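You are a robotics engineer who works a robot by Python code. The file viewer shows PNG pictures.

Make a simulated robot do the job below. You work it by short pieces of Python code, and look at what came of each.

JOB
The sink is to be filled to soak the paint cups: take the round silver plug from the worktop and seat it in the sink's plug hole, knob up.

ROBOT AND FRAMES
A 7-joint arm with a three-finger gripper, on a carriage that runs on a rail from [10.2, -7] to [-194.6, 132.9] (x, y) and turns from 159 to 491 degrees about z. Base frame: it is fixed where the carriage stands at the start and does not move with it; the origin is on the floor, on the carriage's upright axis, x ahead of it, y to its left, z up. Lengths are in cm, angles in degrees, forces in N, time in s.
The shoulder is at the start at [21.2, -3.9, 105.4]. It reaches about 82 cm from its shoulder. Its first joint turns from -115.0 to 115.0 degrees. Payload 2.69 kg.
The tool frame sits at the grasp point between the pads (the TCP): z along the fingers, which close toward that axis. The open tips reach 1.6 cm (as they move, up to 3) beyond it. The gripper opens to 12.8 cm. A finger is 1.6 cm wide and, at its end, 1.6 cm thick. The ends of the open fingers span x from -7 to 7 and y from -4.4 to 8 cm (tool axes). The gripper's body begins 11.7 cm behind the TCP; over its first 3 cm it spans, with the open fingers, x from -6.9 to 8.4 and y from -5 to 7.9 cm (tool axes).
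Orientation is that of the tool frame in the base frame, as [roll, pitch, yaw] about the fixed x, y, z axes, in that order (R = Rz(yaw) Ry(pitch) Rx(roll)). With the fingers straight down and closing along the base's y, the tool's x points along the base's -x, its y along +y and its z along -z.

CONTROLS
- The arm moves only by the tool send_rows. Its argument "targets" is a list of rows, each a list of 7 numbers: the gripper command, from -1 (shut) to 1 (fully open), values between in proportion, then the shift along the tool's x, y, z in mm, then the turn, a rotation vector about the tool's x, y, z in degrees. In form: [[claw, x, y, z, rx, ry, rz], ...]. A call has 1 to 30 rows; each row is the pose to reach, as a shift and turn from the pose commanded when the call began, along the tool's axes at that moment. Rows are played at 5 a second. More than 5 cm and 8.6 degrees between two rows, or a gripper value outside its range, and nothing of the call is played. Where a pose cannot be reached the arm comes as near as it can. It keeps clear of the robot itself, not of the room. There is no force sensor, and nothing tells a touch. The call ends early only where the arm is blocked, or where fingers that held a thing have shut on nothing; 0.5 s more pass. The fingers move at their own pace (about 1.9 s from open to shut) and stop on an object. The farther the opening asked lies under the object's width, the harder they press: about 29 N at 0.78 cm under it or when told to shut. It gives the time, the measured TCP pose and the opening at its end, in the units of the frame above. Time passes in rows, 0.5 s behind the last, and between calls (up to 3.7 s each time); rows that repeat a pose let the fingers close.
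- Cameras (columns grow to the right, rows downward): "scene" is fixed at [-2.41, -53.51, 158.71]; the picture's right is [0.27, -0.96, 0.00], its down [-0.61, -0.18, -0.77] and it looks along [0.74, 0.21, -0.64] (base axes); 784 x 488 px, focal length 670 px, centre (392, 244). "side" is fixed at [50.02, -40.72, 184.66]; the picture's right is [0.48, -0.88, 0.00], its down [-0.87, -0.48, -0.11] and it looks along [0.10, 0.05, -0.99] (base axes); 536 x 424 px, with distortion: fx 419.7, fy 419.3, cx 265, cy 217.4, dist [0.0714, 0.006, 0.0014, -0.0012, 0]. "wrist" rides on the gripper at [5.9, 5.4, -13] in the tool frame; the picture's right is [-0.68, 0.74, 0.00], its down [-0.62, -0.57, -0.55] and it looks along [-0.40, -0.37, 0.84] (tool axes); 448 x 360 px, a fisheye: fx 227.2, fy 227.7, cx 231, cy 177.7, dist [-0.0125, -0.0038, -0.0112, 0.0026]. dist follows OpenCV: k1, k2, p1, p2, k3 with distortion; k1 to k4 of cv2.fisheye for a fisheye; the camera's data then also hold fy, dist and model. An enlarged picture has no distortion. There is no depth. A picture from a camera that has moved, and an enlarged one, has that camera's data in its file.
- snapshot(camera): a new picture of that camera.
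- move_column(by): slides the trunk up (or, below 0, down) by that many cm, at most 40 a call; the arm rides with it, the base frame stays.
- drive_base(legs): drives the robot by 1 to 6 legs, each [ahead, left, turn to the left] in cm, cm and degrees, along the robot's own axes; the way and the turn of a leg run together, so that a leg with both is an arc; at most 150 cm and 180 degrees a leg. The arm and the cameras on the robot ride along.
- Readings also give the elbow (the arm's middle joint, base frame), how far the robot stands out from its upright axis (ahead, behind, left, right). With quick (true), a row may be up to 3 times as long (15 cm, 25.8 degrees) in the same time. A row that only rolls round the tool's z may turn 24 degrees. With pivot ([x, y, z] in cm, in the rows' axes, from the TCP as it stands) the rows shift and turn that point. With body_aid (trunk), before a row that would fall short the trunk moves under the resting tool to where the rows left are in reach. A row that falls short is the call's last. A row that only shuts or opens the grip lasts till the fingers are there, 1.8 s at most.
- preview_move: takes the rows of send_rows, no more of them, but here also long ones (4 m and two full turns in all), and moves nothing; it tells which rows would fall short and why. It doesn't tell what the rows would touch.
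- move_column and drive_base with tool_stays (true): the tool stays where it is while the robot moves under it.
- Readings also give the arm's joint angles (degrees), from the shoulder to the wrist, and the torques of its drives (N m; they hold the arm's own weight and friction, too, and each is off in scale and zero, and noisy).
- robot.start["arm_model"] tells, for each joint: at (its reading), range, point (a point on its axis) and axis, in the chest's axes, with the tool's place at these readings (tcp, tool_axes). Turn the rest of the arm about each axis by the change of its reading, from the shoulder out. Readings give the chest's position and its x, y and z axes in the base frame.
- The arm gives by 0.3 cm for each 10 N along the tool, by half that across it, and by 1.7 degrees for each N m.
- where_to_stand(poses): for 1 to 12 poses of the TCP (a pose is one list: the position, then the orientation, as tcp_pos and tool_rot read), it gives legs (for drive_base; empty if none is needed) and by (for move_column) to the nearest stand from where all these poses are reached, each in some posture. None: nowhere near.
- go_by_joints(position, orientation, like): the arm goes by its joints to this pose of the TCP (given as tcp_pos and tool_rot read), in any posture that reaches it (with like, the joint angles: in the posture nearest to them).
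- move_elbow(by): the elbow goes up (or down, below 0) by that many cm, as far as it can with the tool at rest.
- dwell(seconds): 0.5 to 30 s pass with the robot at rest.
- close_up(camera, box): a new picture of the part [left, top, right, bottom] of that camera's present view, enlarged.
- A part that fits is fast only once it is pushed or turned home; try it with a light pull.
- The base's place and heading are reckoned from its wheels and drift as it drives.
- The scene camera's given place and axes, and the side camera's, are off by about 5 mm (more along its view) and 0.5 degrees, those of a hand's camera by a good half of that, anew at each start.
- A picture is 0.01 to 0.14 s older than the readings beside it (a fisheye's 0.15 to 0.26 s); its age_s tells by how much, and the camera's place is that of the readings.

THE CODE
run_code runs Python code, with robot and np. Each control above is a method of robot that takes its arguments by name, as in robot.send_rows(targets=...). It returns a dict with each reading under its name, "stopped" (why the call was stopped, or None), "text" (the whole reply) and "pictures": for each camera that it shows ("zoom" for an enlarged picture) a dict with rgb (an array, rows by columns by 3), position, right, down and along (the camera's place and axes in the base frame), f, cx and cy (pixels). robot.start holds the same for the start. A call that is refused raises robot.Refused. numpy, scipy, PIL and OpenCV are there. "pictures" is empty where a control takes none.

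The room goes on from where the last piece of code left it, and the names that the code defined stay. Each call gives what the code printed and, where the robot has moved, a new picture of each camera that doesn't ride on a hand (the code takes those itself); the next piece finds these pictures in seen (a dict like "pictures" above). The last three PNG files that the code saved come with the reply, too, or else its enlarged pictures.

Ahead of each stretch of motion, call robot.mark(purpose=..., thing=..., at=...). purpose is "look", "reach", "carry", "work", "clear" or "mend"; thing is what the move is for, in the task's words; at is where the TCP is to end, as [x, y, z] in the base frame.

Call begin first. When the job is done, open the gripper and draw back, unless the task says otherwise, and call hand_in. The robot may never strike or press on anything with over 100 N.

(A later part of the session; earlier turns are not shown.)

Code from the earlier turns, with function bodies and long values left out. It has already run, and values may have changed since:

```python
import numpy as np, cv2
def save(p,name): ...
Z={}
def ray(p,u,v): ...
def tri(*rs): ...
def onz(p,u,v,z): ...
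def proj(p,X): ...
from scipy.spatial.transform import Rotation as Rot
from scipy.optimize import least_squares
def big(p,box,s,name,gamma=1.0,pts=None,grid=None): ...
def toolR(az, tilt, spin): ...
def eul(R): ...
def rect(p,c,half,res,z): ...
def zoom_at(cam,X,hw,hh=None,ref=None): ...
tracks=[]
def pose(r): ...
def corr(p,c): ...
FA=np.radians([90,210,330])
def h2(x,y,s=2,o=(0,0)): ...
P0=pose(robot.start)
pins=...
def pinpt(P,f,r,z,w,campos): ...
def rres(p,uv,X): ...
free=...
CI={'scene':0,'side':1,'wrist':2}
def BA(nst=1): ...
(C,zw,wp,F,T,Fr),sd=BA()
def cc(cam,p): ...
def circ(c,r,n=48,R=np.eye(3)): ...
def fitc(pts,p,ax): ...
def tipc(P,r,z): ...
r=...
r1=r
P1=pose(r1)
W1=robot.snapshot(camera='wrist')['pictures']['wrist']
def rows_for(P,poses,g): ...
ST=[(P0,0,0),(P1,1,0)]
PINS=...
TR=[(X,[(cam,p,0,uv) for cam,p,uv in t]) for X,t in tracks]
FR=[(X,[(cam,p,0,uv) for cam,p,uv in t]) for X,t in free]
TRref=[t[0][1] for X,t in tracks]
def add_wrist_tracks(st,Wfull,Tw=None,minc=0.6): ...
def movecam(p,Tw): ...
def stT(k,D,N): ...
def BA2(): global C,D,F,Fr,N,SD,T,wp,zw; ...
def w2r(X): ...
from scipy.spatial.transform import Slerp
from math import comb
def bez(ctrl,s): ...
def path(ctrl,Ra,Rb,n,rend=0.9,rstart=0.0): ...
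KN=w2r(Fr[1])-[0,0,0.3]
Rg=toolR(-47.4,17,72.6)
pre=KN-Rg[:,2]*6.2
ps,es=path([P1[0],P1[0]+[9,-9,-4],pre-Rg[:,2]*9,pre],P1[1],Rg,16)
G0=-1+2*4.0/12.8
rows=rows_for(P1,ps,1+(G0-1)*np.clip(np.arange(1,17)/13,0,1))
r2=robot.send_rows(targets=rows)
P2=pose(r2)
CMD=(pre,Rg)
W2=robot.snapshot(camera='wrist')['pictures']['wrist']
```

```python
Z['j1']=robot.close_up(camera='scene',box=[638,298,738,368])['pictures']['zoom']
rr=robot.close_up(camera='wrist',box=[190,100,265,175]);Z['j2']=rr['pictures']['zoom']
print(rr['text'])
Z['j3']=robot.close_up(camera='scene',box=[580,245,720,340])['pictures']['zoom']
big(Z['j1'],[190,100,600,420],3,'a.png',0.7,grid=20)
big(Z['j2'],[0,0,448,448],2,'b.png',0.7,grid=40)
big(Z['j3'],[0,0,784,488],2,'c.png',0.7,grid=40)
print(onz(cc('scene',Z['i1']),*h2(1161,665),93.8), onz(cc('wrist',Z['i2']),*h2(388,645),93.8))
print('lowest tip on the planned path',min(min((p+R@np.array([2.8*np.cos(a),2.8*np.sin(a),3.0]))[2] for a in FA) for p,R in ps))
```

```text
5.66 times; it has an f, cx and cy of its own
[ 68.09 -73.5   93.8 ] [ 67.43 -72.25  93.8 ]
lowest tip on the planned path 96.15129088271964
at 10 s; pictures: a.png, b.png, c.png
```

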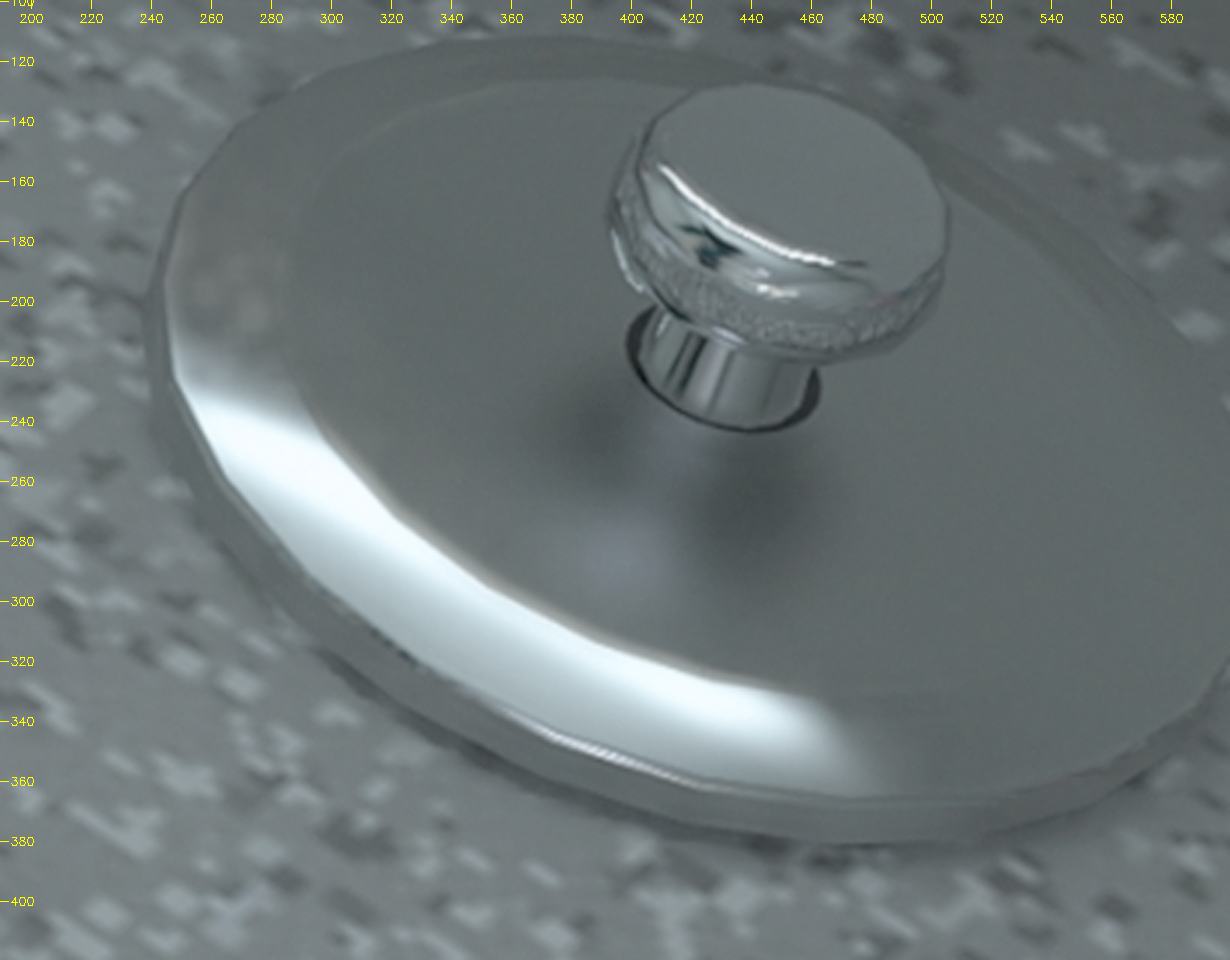

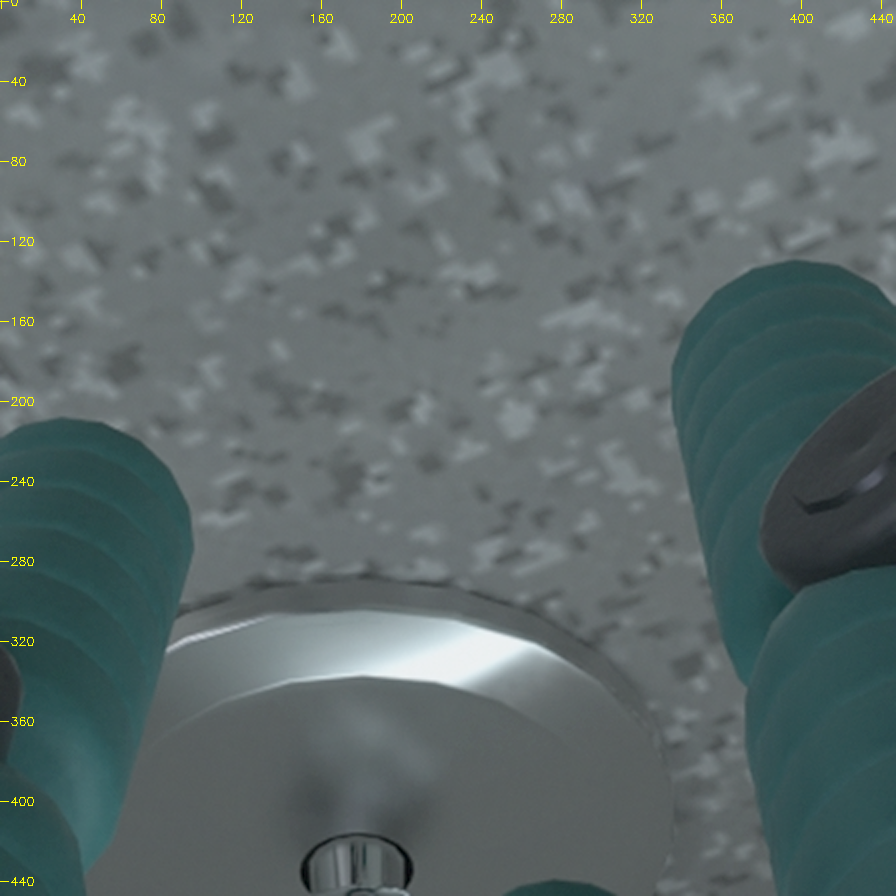

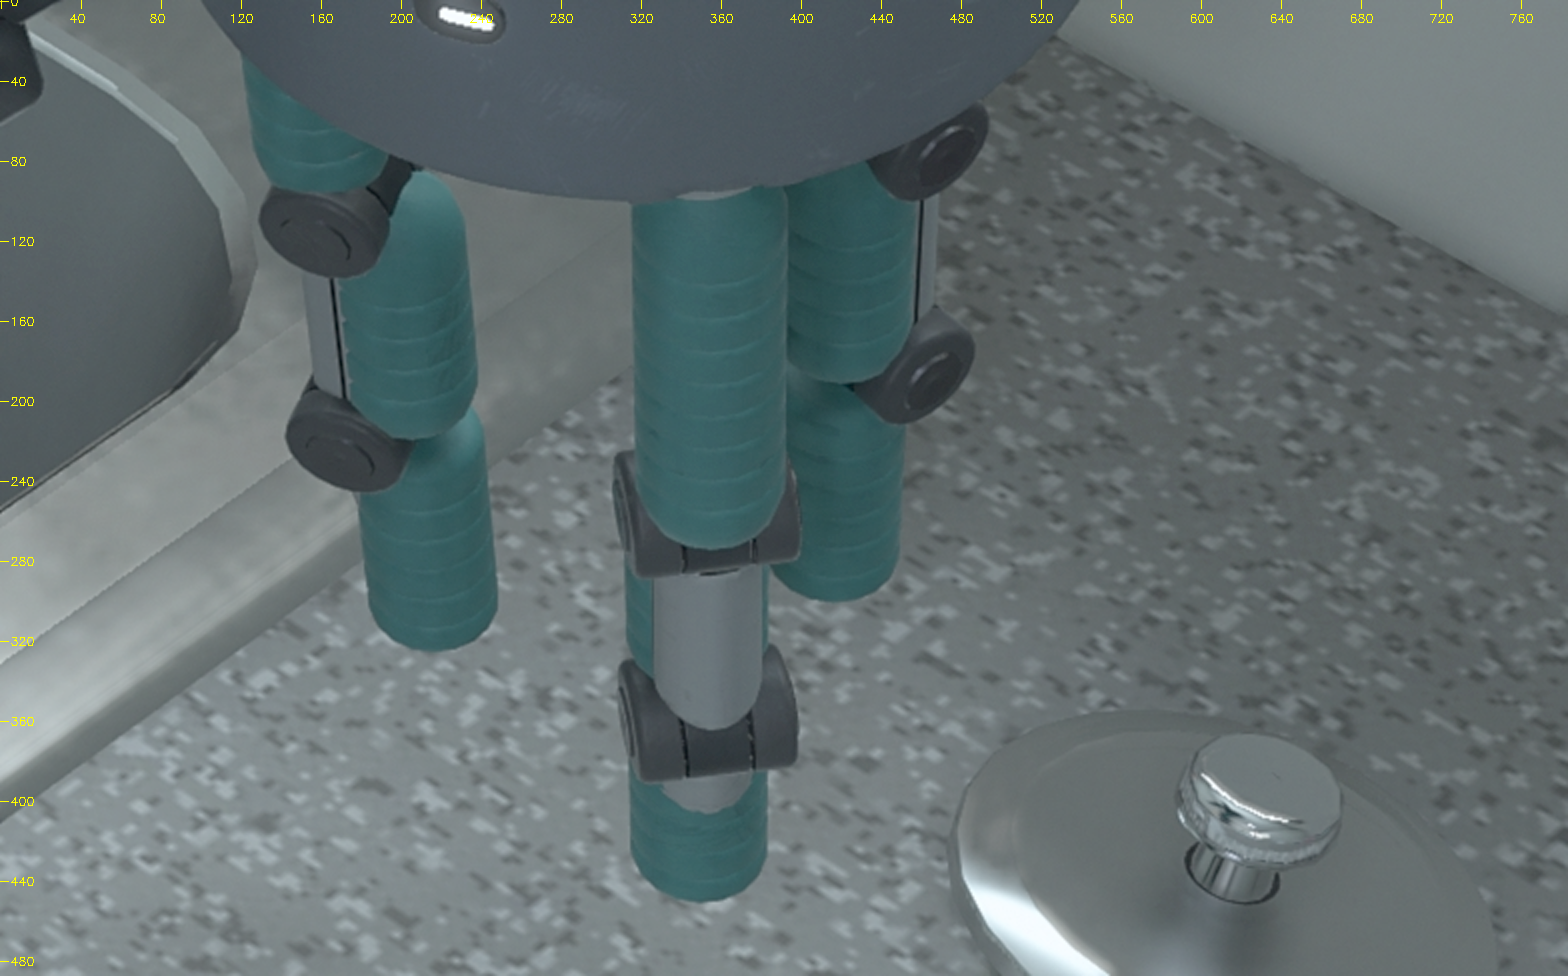

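```python
Z['k1']=robot.close_up(camera='scene',box=[638,298,738,368])['pictures']['zoom']
Z['k2']=robot.close_up(camera='wrist',box=[190,112,265,187])['pictures']['zoom']
Z['k3']=robot.close_up(camera='wrist',box=[135,105,310,230])['pictures']['zoom']
W2=robot.snapshot(camera='wrist')['pictures']['wrist']
g=lambda p:cv2.cvtColor(p['rgb'],cv2.COLOR_RGB2GRAY).astype(np.float32)
m=cv2.matchTemplate(g(Z['k1']),g(Z['j1'])[125:245,390:510],cv2.TM_CCOEFF_NORMED);print(cv2.minMaxLoc(m))
big(Z['k2'],[0,0,448,448],2,'b.png',0.7,grid=40)
big(Z['k3'],[0,0,448,448],3,'c.png',0.6,grid=40)
print(onz(cc('scene',Z['j1']),*h2(795,181,3,(190,100)),93.8),onz(cc('scene',Z['j1']),*h2(723,366,3,(190,100)),92.15))
print(W2['position'],Z['i2']['position'])
```

```text
(-0.3757920563220978, 0.9989623427391052, (13, 158), (390, 125))
[ 68.48 -74.62  93.8 ] [ 68.43 -74.62  92.15]
[ 57.92 -56.45 109.62] [ 57.92 -56.45 109.62]
at 10 s; pictures: b.png, c.png
```

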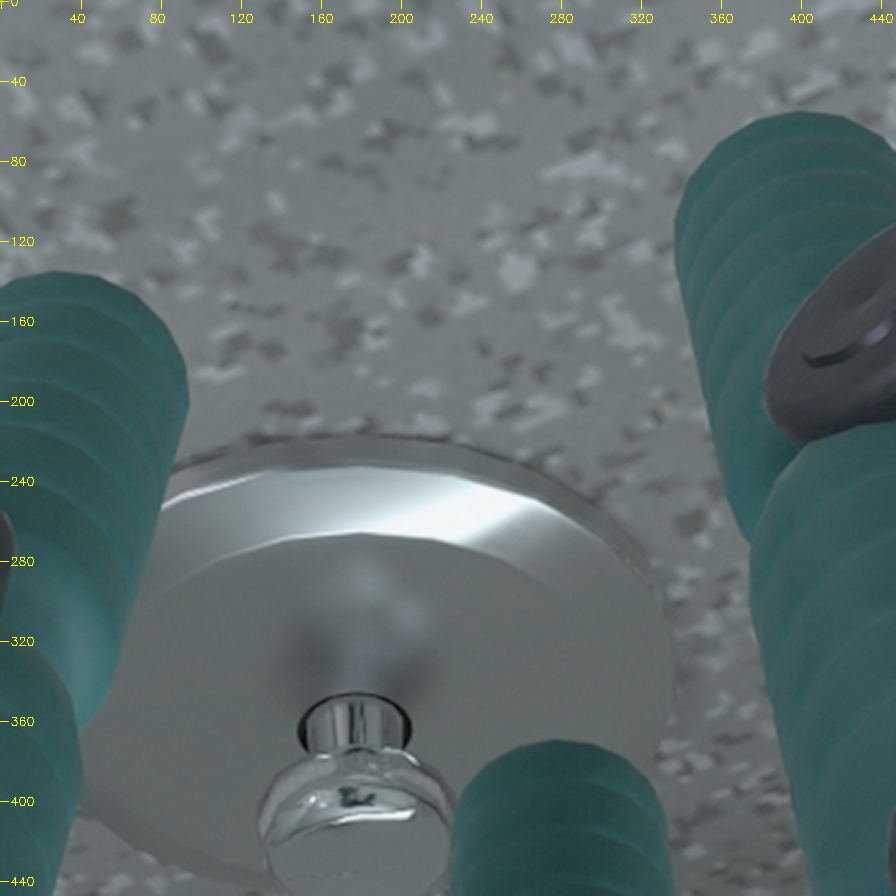

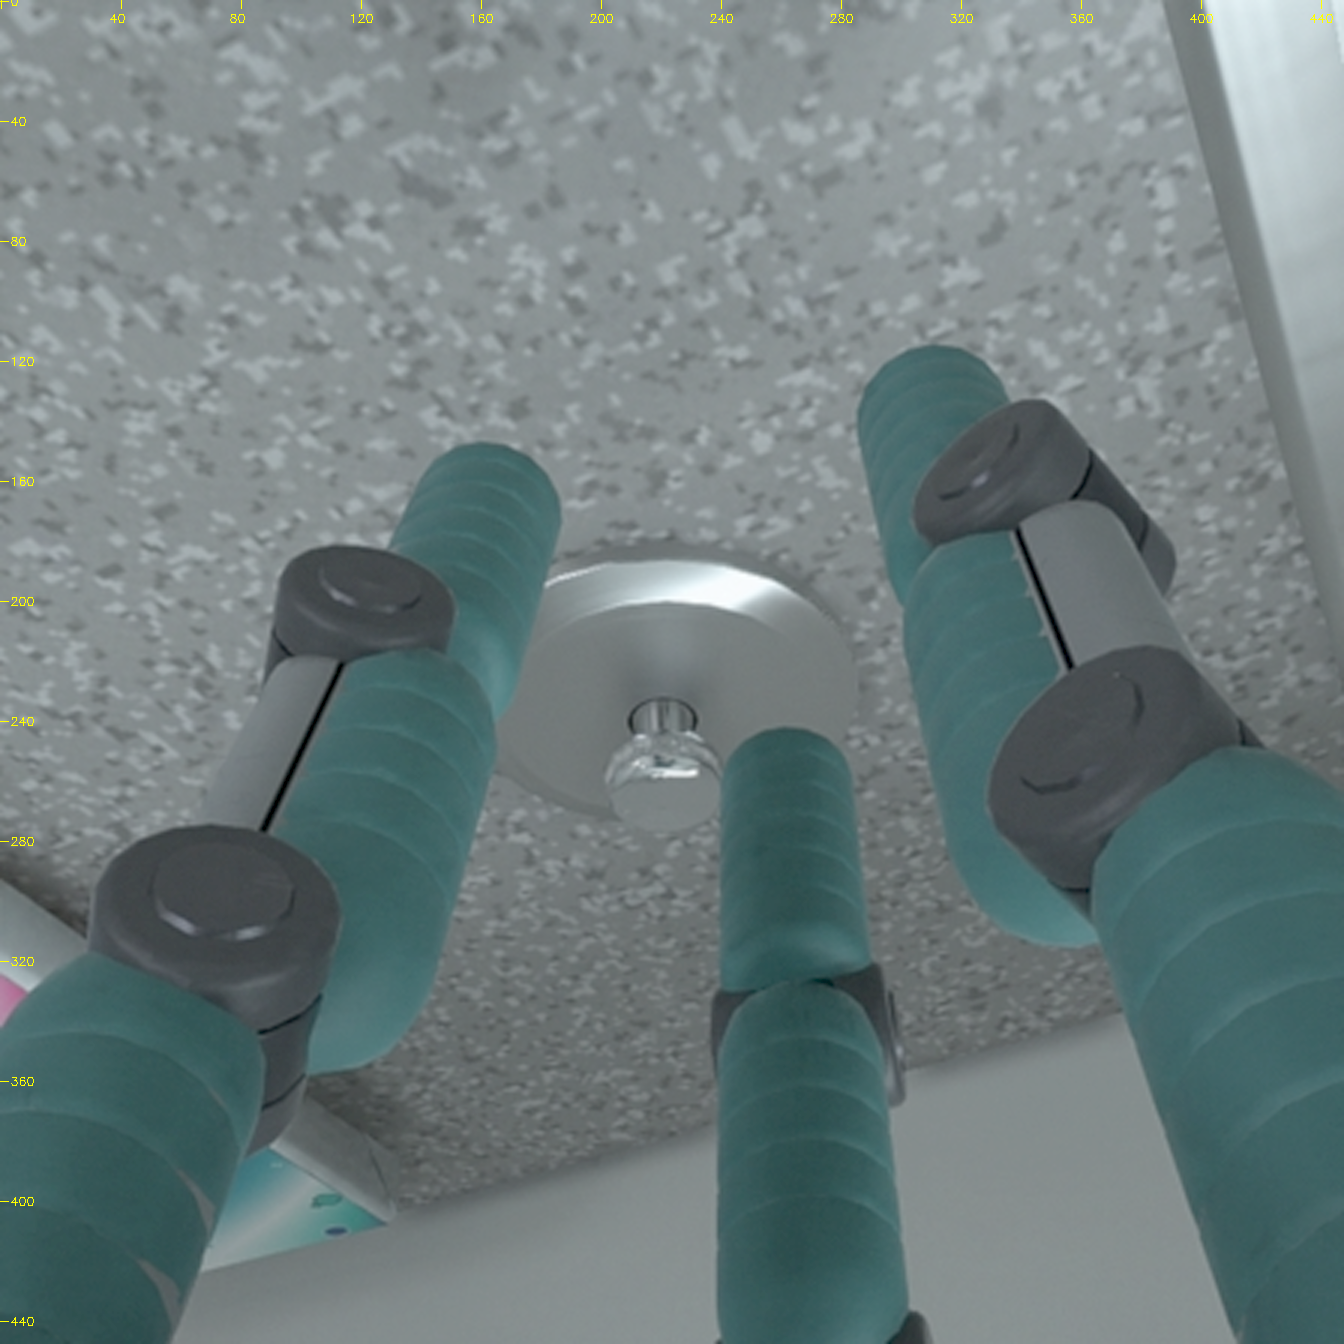

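```python
ST.append((P2,1,1))
PINS+=[('scene',Z['j3'],2,0,0,h2(317,238)),('scene',Z['j3'],2,0,1,h2(342,457)),('scene',Z['j3'],2,1,0,h2(948,155)),('scene',Z['j3'],2,1,1,h2(931,374)),
('wrist',Z['k3'],2,2,0,h2(223,888,3)),('wrist',Z['k3'],2,2,1,h2(370,578,3)),('wrist',Z['k3'],2,0,0,h2(1076,726,3)),('wrist',Z['k3'],2,0,1,h2(976,457,3))]
FR.append((np.array([68.4,-74.6,92.15]),[('scene',Z['j1'],2,h2(723,366,3,(190,100))),('wrist',Z['k2'],2,h2(355,731))]))
add_wrist_tracks(2,W2)
BA2()
print('reading frame',w2r(Fr[2]),w2r(Fr[0]))
def truepose(k):
    R,t=stT(k,D,N);P=ST[k][0];return R@P[0]+t,R@P[1]
def wc(p,k): return movecam(cc('wrist',p),stT(k,D,N))
# fit the finger tip (centre radius, end z, radius, edge rounding) to silhouettes
def sdf_f(Q,a,rc,zt,rad,rho):
    q=np.stack([np.hypot(Q[...,0]-rc*np.cos(a),Q[...,1]-rc*np.sin(a))-(rad-rho),Q[...,2]-(zt-rho)],-1)
    return np.linalg.norm(np.maximum(q,0),axis=-1)+np.minimum(q.max(-1),0)-rho
sil=[(cc('scene',Z['j3']),2,0,2,(0,0),[(362,530),(369,605),(380,630),(403,646),(432,651),(465,645),(487,628),(498,600),(492,530)]),
(cc('scene',Z['j3']),2,2,2,(0,0),[(630,810),(632,855),(645,880),(670,897),(700,902),(730,897),(755,878),(767,850),(767,810)]),
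(cc('scene',Z['j3']),2,1,2,(0,0),[(780,578),(805,596),(835,602),(865,596),(888,580),(899,552),(902,480)]),
(wc(Z['k2'],2),2,0,2,(0,0),[(690,330),(675,220),(690,170),(745,123),(800,112),(850,120),(890,146)]),
(wc(Z['k2'],2),2,2,2,(0,0),[(15,279),(57,271),(100,276),(137,293),(182,355),(189,400),(170,480)]),
(wc(Z['k2'],2),2,1,2,(0,0),[(451,880),(452,820),(463,785),(515,748),(555,740),(600,747),(655,787),(666,820),(668,880)]),
(cc('scene',Z['g3']),0,1,2,(200,0),[(470,820),(492,912),(503,931),(535,938),(570,934),(594,918),(600,895),(580,810)]),
(wc(Z['w1'],0),0,1,2,(0,0),[(301,250),(298,165),(315,123),(350,101),(405,94),(440,100),(475,120),(493,160),(501,250)])]
def res(x):
    out=[]
    for p,k,f,s,o,pts in sil:
        P=truepose(k);st=ST[k][2]
        for q in pts:
            oo,d=ray(p,*h2(*q,s,o));t0=(P[0]-oo)@d
            Q=(oo+np.outer(t0+np.linspace(-12,12,2401),d)-P[0])@P[1]
            out.append(sdf_f(Q,FA[f],x[2*st],x[2*st+1],x[4],x[5]).min())
    return out
s=least_squares(res,[7.2,1.3,2.8,2.7,0.78,0.25],diff_step=1e-3);print('tip',s.x,np.abs(s.fun).max());TIP=s.x
KN=w2r(Fr[2])+[0,0,1.35]
for t in [29,30,31,32,33,34]:
    R=toolR(-49.4,t,70.6)
    print(t,robot.preview_move(targets=rows_for(CMD,[(KN-R[:,2]*5,R),(KN-R[:,2]*1.9,R)],G0))['text'][:110])
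```

```text
[ 73. -73.] 0.49 [-0.04 -0.16]
[ 58. -75.] 0.97 [ 0.04 -0.12]
[ 80. -80.] 0.91 [-0.08 -0.12]
rms 0.6681939508269285 max 3.894929329618672
C
[[ 0.44  0.21 -0.08 -0.02 -0.66  0.04]
 [-0.11 -0.23  0.46 -0.07  0.09  0.12]
 [ 0.12  0.04 -0.03 -0.14  0.19 -0.1 ]]
zw
91.17668057539834
F
[[[ 7.96 -6.69]
  [ 7.86 -2.5 ]]

 [[ 3.58 -5.24]
  [ 3.48 -1.07]]]
Fr
[[ 78.99 -35.87  74.17]
 [ 65.6  -67.25  93.57]
 [ 68.77 -74.86  91.42]]
D
[-0.02  0.05  0.05]
N
[[-0.    0.01 -0.    0.01  0.13 -0.07]
 [-0.01  0.02 -0.05 -0.08 -0.16  0.04]
 [ 0.01 -0.01  0.06 -0.02  0.02 -0.04]]
sd 0.28833014925088585 [[0.16 0.14 0.34]
 [0.16 0.21 0.29]
 [0.2  0.24 0.3 ]] [0.13 0.18 0.14]
reading frame [ 68.74 -74.95  91.42] [ 78.99 -35.97  74.17]
tip [7.23 1.54 2.8  3.02 0.78 0.38] 0.05486129880003415
29 would fall short: row 2 (row 2: the arm is stretched; short by 2.2 cm and 0.0 degrees; no clear posture reache
30 would fall short: row 2 (row 2: the arm is stretched; short by 1.2 cm and 0.0 degrees; no clear posture reache
31 every row is in reach
32 every row is in reach
33 every row is in reach
34 every row is in reach
at 10 s; pictures: scene, side, 118_zoom.png, 119_zoom.png, 120_zoom.png
```

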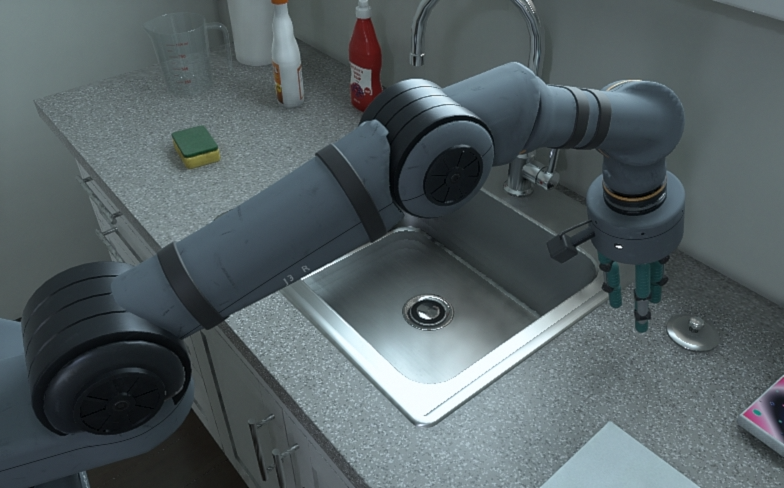

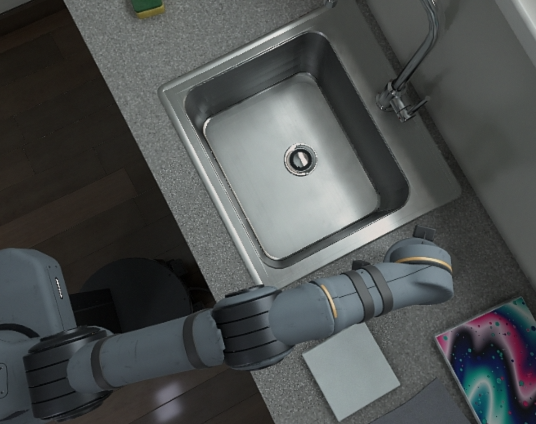

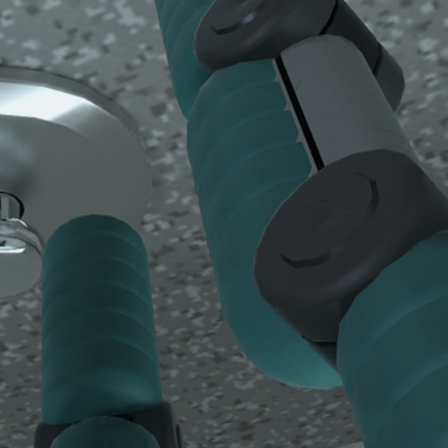

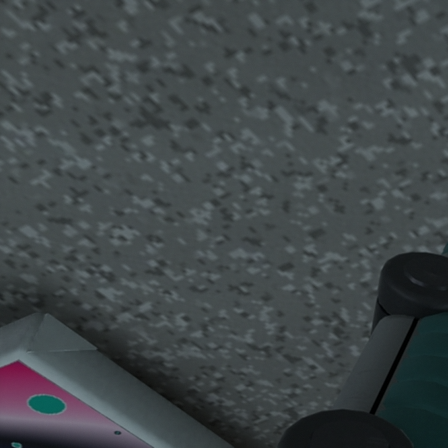

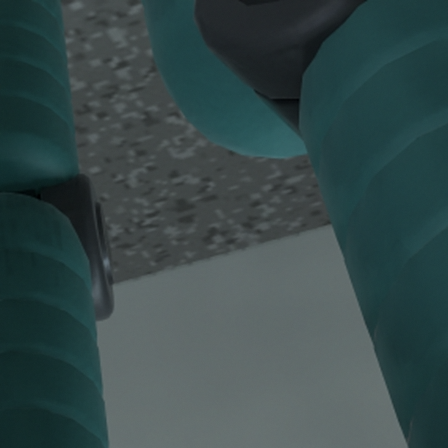

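```python
FR=FR[:2]
sideold=TRref[1]
def add_local(cs,st,Wfull,refs,minc=0.75):
    for c in cs:
        X=np.array([c[0],c[1],zw]);best=None
        a=zoom_at('wrist',X,45,45,ref=Wfull);ac=wc(a,st)
        ra=rect(ac,c,1.2,0.04,zw)
        t=[('wrist',a,st,proj(ac,X)[0])];msg=[]
        for cam,bs in refs.items():
            best=(0,)
            for b in bs:
                bc=cc(cam,b);m=cv2.matchTemplate(rect(bc,c,2.2,0.04,zw),ra,cv2.TM_CCOEFF_NORMED)
                _,mx,_,loc=cv2.minMaxLoc(m);d=(np.array(loc)-25)*0.04
                if mx>best[0]: best=(mx,b,proj(bc,X+[d[0],d[1],0])[0],d)
            if best[0]>minc: t.append((cam,best[1],0,best[2]));msg.append((cam,round(best[0],2),best[3]))
        print(c,msg)
        if len(t)>1: TR.append((X,t))
REFS={'side':TRref,'scene':[t[1][1] for X,t in tracks]}
add_local([(64,-66),(62,-69),(66,-63.5),(58,-63),(76,-72),(72,-82)],2,W2,REFS)
BA2()
hz=Fr[1][2]-1.65
print('scene',onz(cc('scene',Z['j1']),*h2(723,367,3,(190,100)),hz),'wrist',onz(wc(Z['k2'],2),*h2(355,731),hz))
Z['l1']=robot.close_up(camera='scene',box=[638,298,738,368])['pictures']['zoom']
Z['l2']=robot.close_up(camera='wrist',box=[190,120,265,195])['pictures']['zoom']
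PROF=[(3.35,-2.02),(2.71,-1.78),(0.58,-1.66),(0.99,-0.53),(0.99,-0.13)]
def plugpts(top,R=np.eye(3)): return np.vstack([circ(top+R[:,2]*z,r,int(12+r*12),R) for r,z in PROF])
top=onz(cc('scene',Z['j1']),*h2(723,367,3,(190,100)),hz)+[0,0,1.65]
big(Z['l1'],[220,90,630,410],3,'a.png',0.7,pts=[(proj(cc('scene',Z['l1']),plugpts(top)),(255,0,0))])
big(Z['l2'],[0,0,448,448],2,'b.png',0.7,pts=[(proj(wc(Z['l2'],2),plugpts(top)),(255,0,0))])
```

```text
(64, -66) []
(62, -69) []
(66, -63.5) []
(58, -63) [('side', 0.96, array([-0.08,  0.04])), ('scene', 0.98, array([-0.08,  0.04]))]
(76, -72) []
(72, -82) [('side', 0.95, array([-0.12,  0.16])), ('scene', 0.9, array([-0.2 ,  0.12]))]
rms 0.5196320037681936 max 2.364487093561074
C
[[ 0.45  0.25 -0.14  0.01 -0.65  0.01]
 [-0.12 -0.19  0.39 -0.04  0.13  0.12]
 [ 0.12  0.04 -0.04 -0.11  0.21 -0.09]]
zw
91.15023756699405
F
[[[ 7.97 -6.68]
  [ 7.87 -2.5 ]]

 [[ 3.59 -5.27]
  [ 3.48 -1.11]]]
Fr
[[ 79.06 -35.91  74.13]
 [ 65.64 -67.31  93.56]]
D
[-0.02  0.02  0.03]
N
[[-0.    0.01 -0.   -0.04  0.08 -0.07]
 [-0.01  0.02 -0.04 -0.12 -0.18  0.05]
 [ 0.01 -0.02  0.06  0.08  0.07 -0.04]]
sd 0.2866754850187555 [[0.16 0.14 0.33]
 [0.16 0.21 0.29]] [0.13 0.18 0.14]
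scene [ 68.47 -74.86  91.91] wrist [ 68.13 -73.99  91.91]
at 10 s; pictures: a.png, b.png
```

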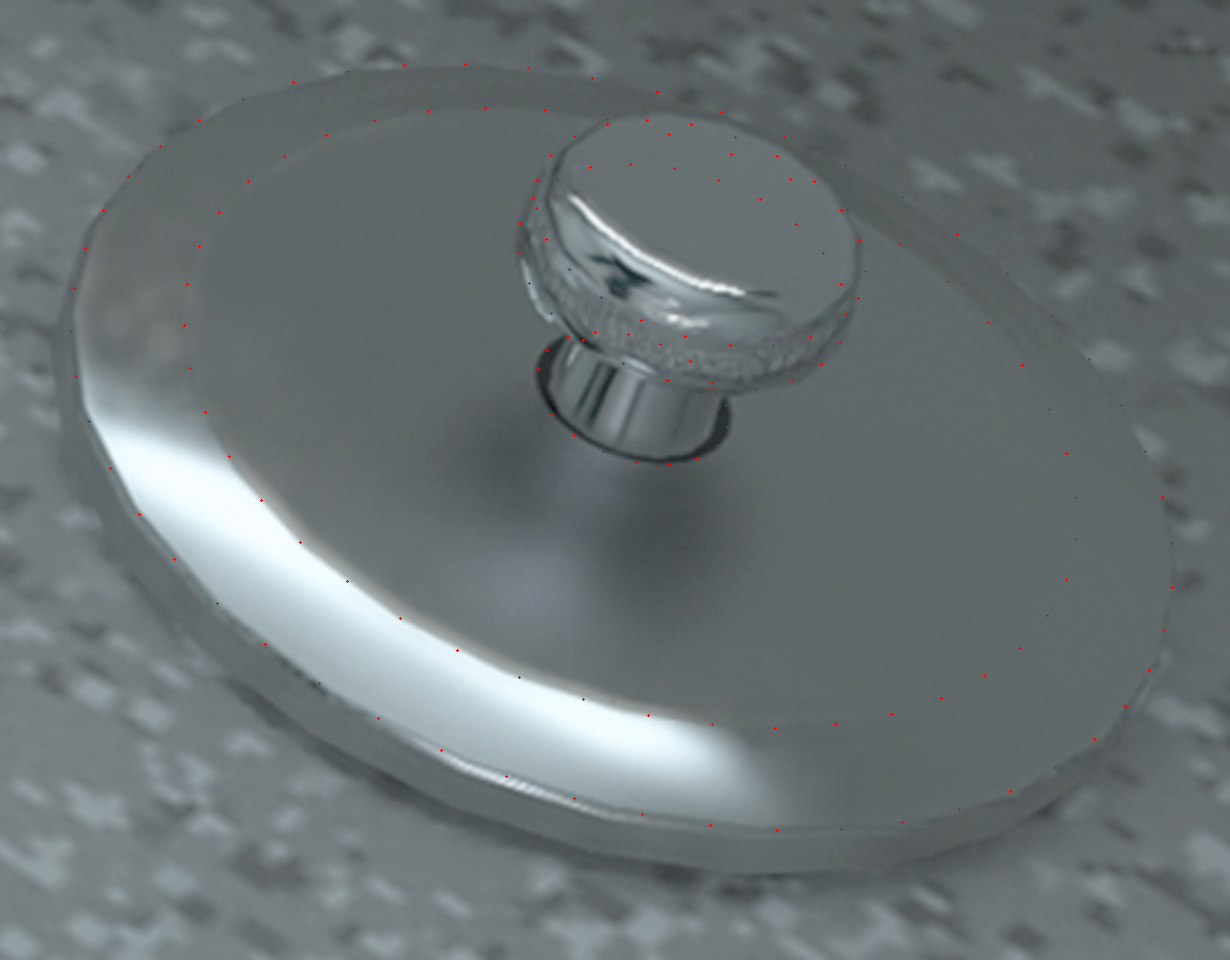

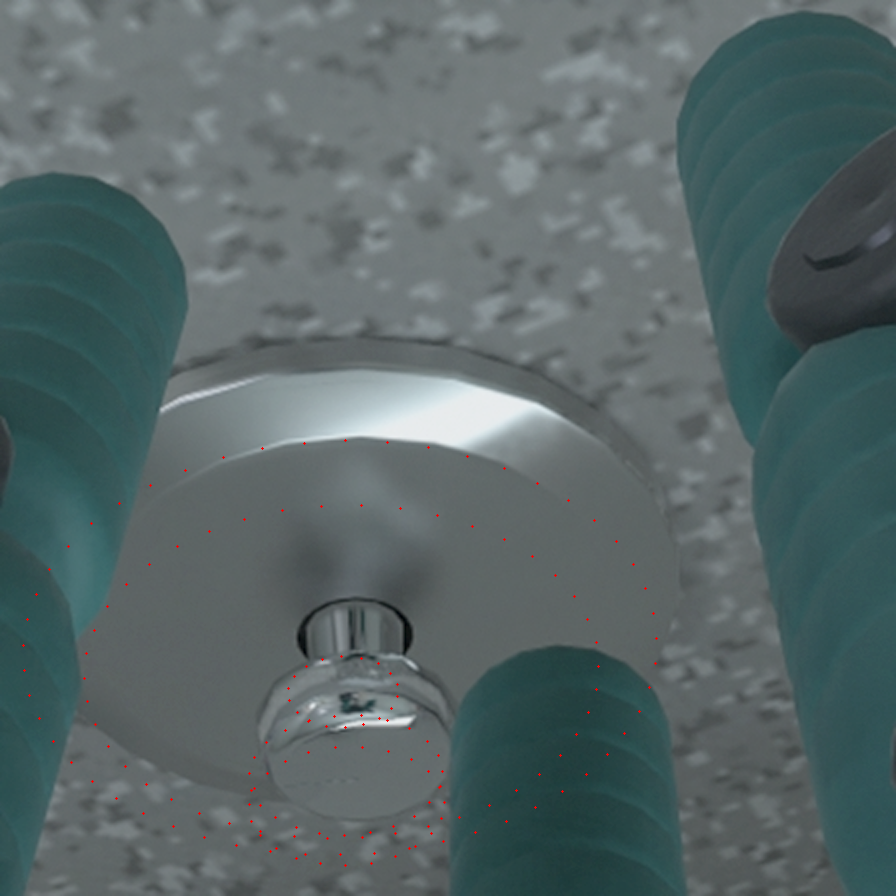

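```python
prof=np.array([(0,0),(0.85,-0.02),(1.0,-0.13),(1.0,-0.55),(0.85,-0.7),(0.5,-0.72),(0.5,-1.66),(2.71,-1.78),(3.37,-2.02),(3.37,-2.4)])
def cloud(pr):
    out=[]
    for a,b in zip(pr[:-1],pr[1:]):
        for s in np.linspace(0,1,max(2,int(np.linalg.norm(b-a)/0.08))):
            r_,z_=a+(b-a)*s;out.append(circ([0,0,z_],r_,max(6,int(r_*70))))
    return np.vstack(out)
CK,CD=cloud(prof[:6]),cloud(prof[6:])
def tipz(gap): return 3.0-7.5+np.sqrt(7.5**2-((gap-4)/2)**2)
def clear(p,R,gap,top):
    o=[]
    for Cc in (CK,CD):
        Q=(Cc+top-p)@R;o.append([sdf_f(Q,a,gap/2+0.79,tipz(gap),0.78,0.38).min() for a in FA])
    return np.array(o)
AZ=-49.8;e=np.array([np.cos(np.radians(AZ)),np.sin(np.radians(AZ)),0])
from scipy.optimize import brentq
def hookpose(top,t,gap,low=-1.3,cl=0.0):
    R=toolR(AZ,t,AZ+120);tt=np.radians(t);rc=gap/2+0.79
    zc=low+(rc/2+0.4)*np.sin(tt)+0.38*(1-np.cos(tt))
    f=lambda x: top+e*x+[0,0,zc]-R[:,2]*tipz(gap)
    x=brentq(lambda x: clear(f(x),R,gap,top)[0].min(),1.3+t/60,6)
    return f(x+cl),R
top=w2r(onz(cc('scene',Z['j1']),*h2(723,367,3,(190,100)),hz)+[0,0,1.65]);print(top)
J1=np.array([14.44,-10.84,120.5])
def stretch(p,R):
    w_=p-R[:,2]*28-J1;return np.hypot(np.hypot(*w_[:2])-15.7,w_[2])
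for t in [38,39,40,41,30,20,11]:
    p,R=hookpose(top,t,1.4,cl=0.45);print(t,p,round(stretch(p,R),2),clear(p,R,1.4,top).ravel(),'contact z_tool',((top+e*0.7+[0,0,-0.13]+e*0.45-p)@R)[2].round(2))
ph,Rh=hookpose(top,40,1.4,cl=0.45)
hov=ph+[0,0,2.4]-e*0.6
ps,es=path([CMD[0],CMD[0]+e*3,hov-e*2+[0,0,1.0],hov],CMD[1],Rh,9,rend=0.95)
gaps=4+(1.4-4)*np.clip(np.arange(1,10)/6,0,1)
for (p,R),g_ in zip(ps,gaps): print(p,round(stretch(p,R),2),clear(p,R,g_,top).min().round(2))
gc=lambda g_:-1+2*np.asarray(g_)/12.8
print(robot.preview_move(targets=rows_for(CMD,ps+[(ph,Rh)],gc(np.r_[gaps,1.4])))['text'])
```

```text
[ 68.45 -74.92  93.56]
38 [ 69.29 -75.91  95.32] 52.26 [0.28 2.11 0.28 0.46 2.06 0.46] contact z_tool 1.4
39 [ 69.28 -75.89  95.31] 51.87 [0.27 2.11 0.27 0.46 2.09 0.46] contact z_tool 1.38
40 [ 69.26 -75.88  95.29] 51.5 [0.27 2.1  0.27 0.46 2.12 0.46] contact z_tool 1.36
41 [ 69.25 -75.86  95.28] 51.13 [0.27 2.1  0.27 0.46 2.15 0.46] contact z_tool 1.34
30 [ 69.42 -76.06  95.38] 55.61 [0.3  2.11 0.3  0.45 1.81 0.45] contact z_tool 1.52
20 [ 69.61 -76.29  95.38] 60.33 [0.32 2.12 0.32 0.44 1.48 0.44] contact z_tool 1.62
11 [ 69.79 -76.5   95.32] 64.88 [0.33 2.13 0.33 0.44 1.14 0.44] contact z_tool 1.68
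[ 64.49 -66.23  99.43] 50.72 6.39
[ 65.01 -67.01  99.39] 50.58 5.86
[ 65.67 -68.27  99.29] 50.38 5.05
[ 66.37 -69.86  99.11] 50.17 4.16
[ 67.06 -71.57  98.84] 50.06 2.95
[ 67.69 -73.17  98.5 ] 50.1 1.96
[ 68.26 -74.42  98.14] 50.3 1.56
[ 68.7  -75.18  97.83] 50.57 1.42
[ 68.88 -75.42  97.69] 50.78 1.42
every row is in reach
at 10 s; pictures: scene, side
```

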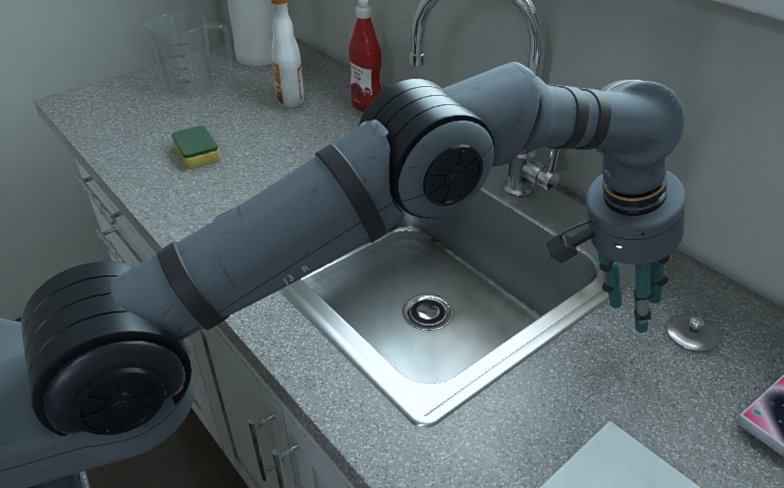

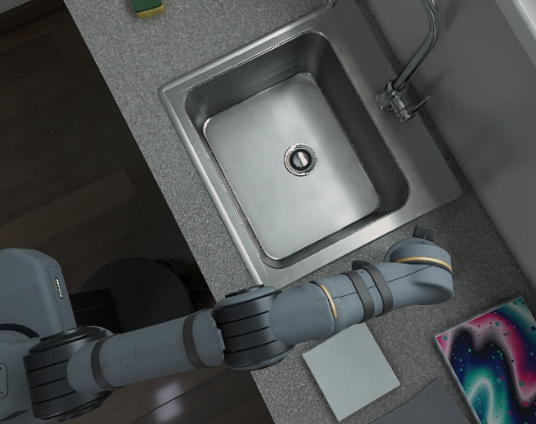

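```python
robot.mark(purpose='reach',thing='round silver plug',at=[float(v) for v in ph])
r3=robot.send_rows(targets=rows_for(CMD,ps,gc(gaps)));print(r3['text'],hov,eul(Rh))
CMD=(hov,Rh);P3=pose(r3)
W3=robot.snapshot(camera='wrist')['pictures']['wrist']
Z['m1']=robot.close_up(camera='scene',box=[630,275,750,360])['pictures']['zoom']
Z['m2']=zoom_at('wrist',top+[0,0,-0.5],55,55,ref=W3)
def r2w(X):
    c=np.array([10.,-6.8,0]);Rd=Rot.from_euler('z',D[2],degrees=True).as_matrix()
    return (X-c)@Rd.T+c+[D[0],D[1],0]
def tips(P,gap): return np.vstack([circ(P[0]+P[1]@np.array([(gap/2+.8)*np.cos(a),(gap/2+.8)*np.sin(a),tipz(gap)-dz]),rr,20,P[1]) for a in FA for rr,dz in[(0.75,0.24)]])
big(Z['m1'],[0,0,784,488],2,'a.png',0.7,pts=[(proj(cc('scene',Z['m1']),r2w(plugpts(top))),(255,0,0)),(proj(cc('scene',Z['m1']),r2w(tips(P3,r3['finger_gap']))),(255,255,0))])
big(Z['m2'],[0,0,448,448],2,'b.png',0.7,pts=[(proj(cc('wrist',Z['m2']),plugpts(top)),(255,0,0)),(proj(cc('wrist',Z['m2']),tips(P3,r3['finger_gap'])),(255,255,0))])
```

```text
clock: 11.8
tcp_pos: [68.9, -75.28, 97.73]
tool_rot: [-157.3, 34.0, 167.2]
finger_gap: 1.4
joint angles: [13.2, -8.5, 71.4, 44.4, -9.8, 28.0, -33.2]
joint torques: [-0.11, -0.6, -23.56, -9.33, -0.12, -1.43, 0.02]
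elbow: [42.15, -45.17, 126.1]
joints allow a turn about the tool's z of: [220.0, -140.0]
trunk travel left (down, up): [-82.1, 16.9]
robot x, y, heading: [9.86, -6.65, -43.0]
stands out: [93.5, 267.4, 23.8, 53.2]
chest position: [10.06, -6.74, 120.52]
chest axes: [[0.7296, -0.6839, -0.0001], [0.6839, 0.7296, 0.0], [0.0001, 0.0, 1.0]] [ 68.88 -75.42  97.69] [-157.24   33.83  167.2 ]
at 12 s; pictures: scene, side, a.png, b.png
```

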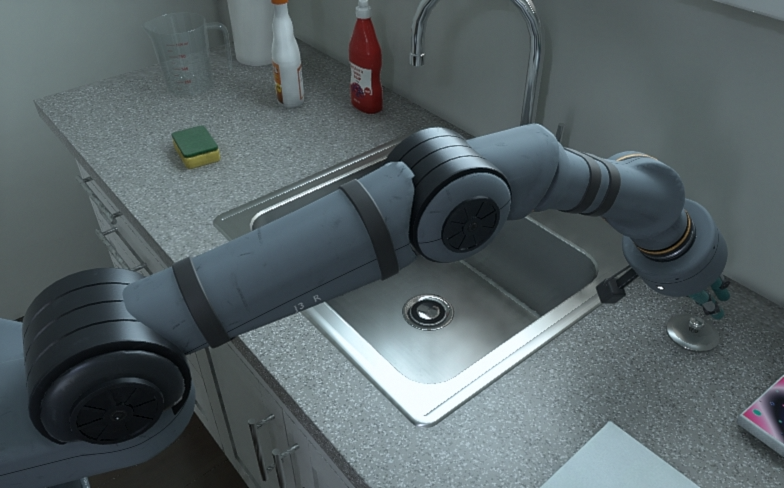

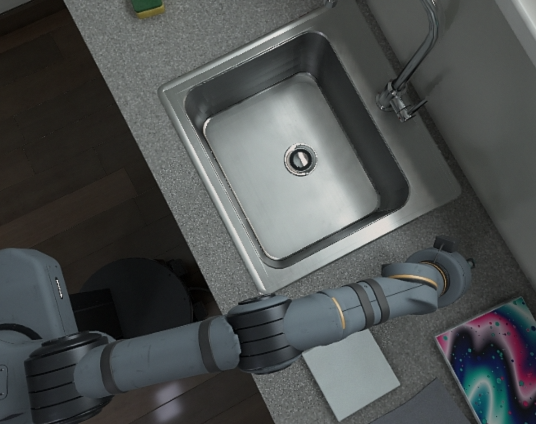

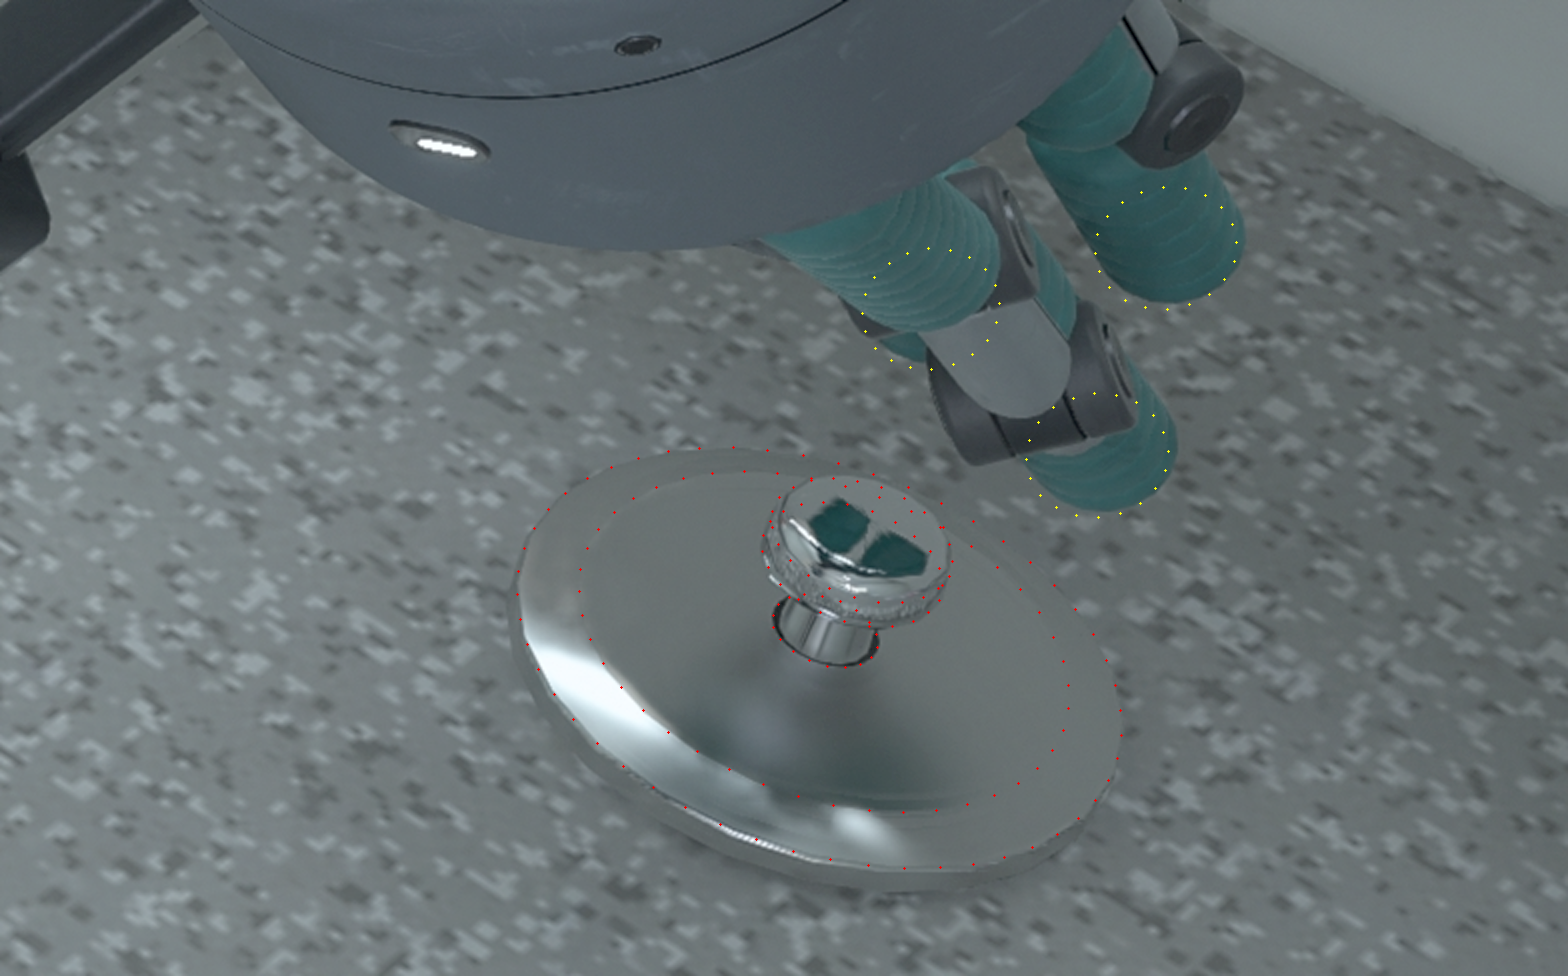

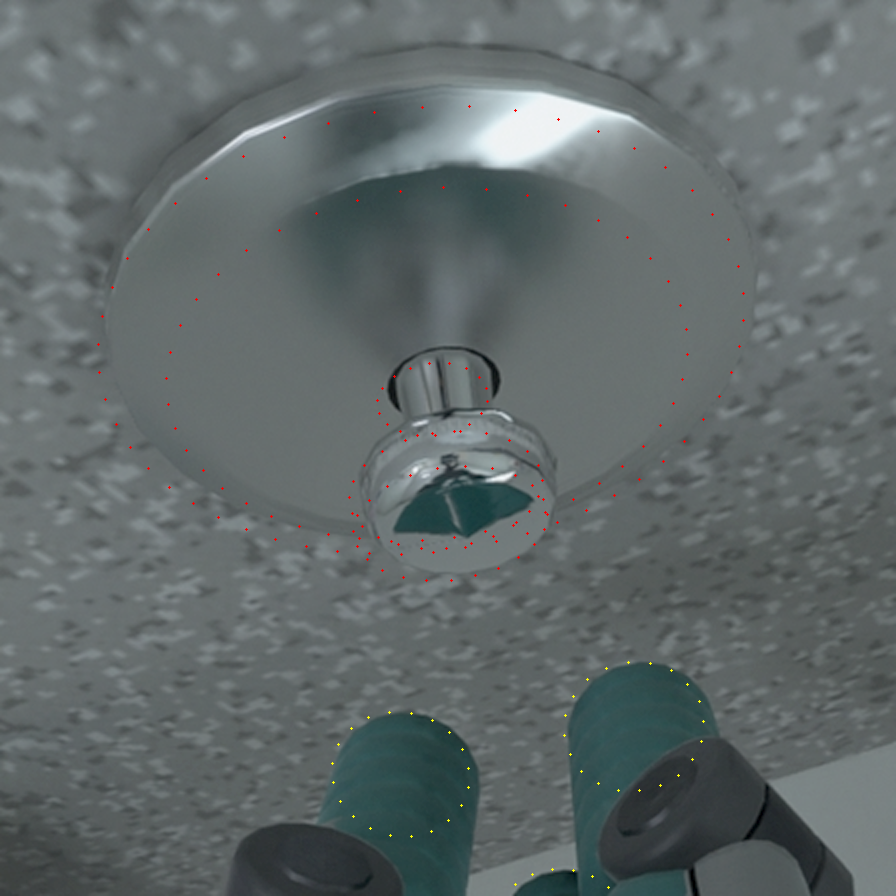

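```python
lat=np.array([-e[1],e[0],0])
top=top+lat*0.08+[0,0,-0.05]
ph,Rh=hookpose(top,40,1.4,cl=0.4)
seq=[];gs=[]
for s_,u_ in [(0.2,0.35),(0.6,0.85),(0.92,1.0)]:
    seq.append((np.r_[hov[:2]+(ph-hov)[:2]*u_,hov[2]+(ph-hov)[2]*s_],Rh));gs.append(1.4)
L=11.0;n=13
for i in range(1,n+1):
    s_=0.5-0.5*np.cos(np.pi*(i+0.3)/(n+0.3));d=(L+0.4)*s_
    seq.append(hookpose(top-e*max(d-0.4,0),40+(15.5-40)*s_,1.4,cl=max(0.4-d,0)));gs.append(1.4 if i<n else 2.4)
top2=top-e*L
Rg=toolR(AZ,11,AZ+120);pg=top2+[0,0,-0.33]-Rg[:,2]*(2.95-0.8)
pe,Re=seq[-1]
pp,_=path([pe,pg],Re,Rg,5,rend=1.0)
seq+=pp;gs+=[3.7]*5
for (p,R),g_ in zip(seq,gs): print(p,round(stretch(p,R),2),g_)
print([clear(p,R,3.7,top2).min(1) for p,R in pp])
rows=rows_for(CMD,seq,gc(gs));pv=robot.preview_move(targets=rows)['text'];print(pv)
assert 'every row' in pv and max(stretch(*q) for q in seq)<51.9
robot.mark(purpose='work',thing='round silver plug',at=[float(v) for v in pg])
r4=robot.send_rows(targets=rows);print(r4['text'],pg,eul(Rg))
CMD=(pg,Rg);P4=pose(r4)
def look(r,top,Rp=np.eye(3),tag='n'):
    P=pose(r);W=robot.snapshot(camera='wrist')['pictures']['wrist']
    a=Z[tag+'1']=zoom_at('scene',top+[0,0,0.3],66);b=Z[tag+'2']=zoom_at('wrist',top+[0,0,-0.8],55,55,ref=W)
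    big(a,[0,0,784,488],2,'a.png',0.7,pts=[(proj(cc('scene',a),r2w(plugpts(top,Rp))),(255,0,0)),(proj(cc('scene',a),r2w(tips(P,r['finger_gap']))),(255,255,0))])
    big(b,[0,0,448,448],2,'b.png',0.7,pts=[(proj(cc('wrist',b),plugpts(top,Rp)),(255,0,0)),(proj(cc('wrist',b),tips(P,r['finger_gap'])),(255,255,0))])
    return W
W4=look(r4,top2)
```

```text
[ 69.02 -75.55  97.2 ] 50.99 1.4
[ 69.23 -75.73  96.22] 51.31 1.4
[ 69.29 -75.79  95.44] 51.44 1.4
[ 69.13 -75.59  95.25] 51.4 1.4
[ 68.79 -75.19  95.26] 51.3 1.4
[ 68.28 -74.59  95.28] 51.17 1.4
[ 67.63 -73.82  95.3 ] 51.04 1.4
[ 66.89 -72.95  95.32] 50.94 1.4
[ 66.09 -72.    95.34] 50.89 1.4
[ 65.28 -71.04  95.34] 50.88 1.4
[ 64.5  -70.12  95.34] 50.91 1.4
[ 63.79 -69.28  95.34] 50.96 1.4
[ 63.2  -68.57  95.33] 51.03 1.4
[ 62.75 -68.04  95.32] 51.08 1.4
[ 62.47 -67.71  95.31] 51.12 1.4
[ 62.37 -67.6   95.31] 51.14 2.4
[ 62.26 -67.46  95.31] 51.16 3.7
[ 61.95 -67.1   95.3 ] 51.23 3.7
[ 61.57 -66.65  95.29] 51.31 3.7
[ 61.27 -66.29  95.29] 51.38 3.7
[ 61.15 -66.15  95.29] 51.4 3.7
[array([0.55, 0.2 ]), array([0.51, 0.21]), array([0.58, 0.24]), array([0.75, 0.27]), array([0.84, 0.28])]
every row is in reach
clock: 16.2
tcp_pos: [61.17, -66.11, 95.46]
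tool_rot: [-174.2, 9.7, 160.7]
finger_gap: 3.68
joint angles: [10.6, -5.1, 69.2, 40.4, -19.4, 69.5, -47.8]
joint torques: [0.31, -0.4, -21.94, -8.53, -0.14, -0.31, 0.0]
elbow: [42.43, -44.35, 126.93]
joints allow a turn about the tool's z of: [230.0, -120.0]
trunk travel left (down, up): [-82.1, 16.9]
robot x, y, heading: [9.86, -6.65, -43.0]
stands out: [81.9, 267.4, 23.8, 53.2]
chest position: [10.07, -6.73, 120.52]
chest axes: [[0.7296, -0.6838, -0.0001], [0.6838, 0.7296, -0.0002], [0.0002, 0.0001, 1.0]] [ 61.15 -66.15  95.29] [-174.45    9.51  160.66]
at 16 s; pictures: scene, side, a.png, b.png
```

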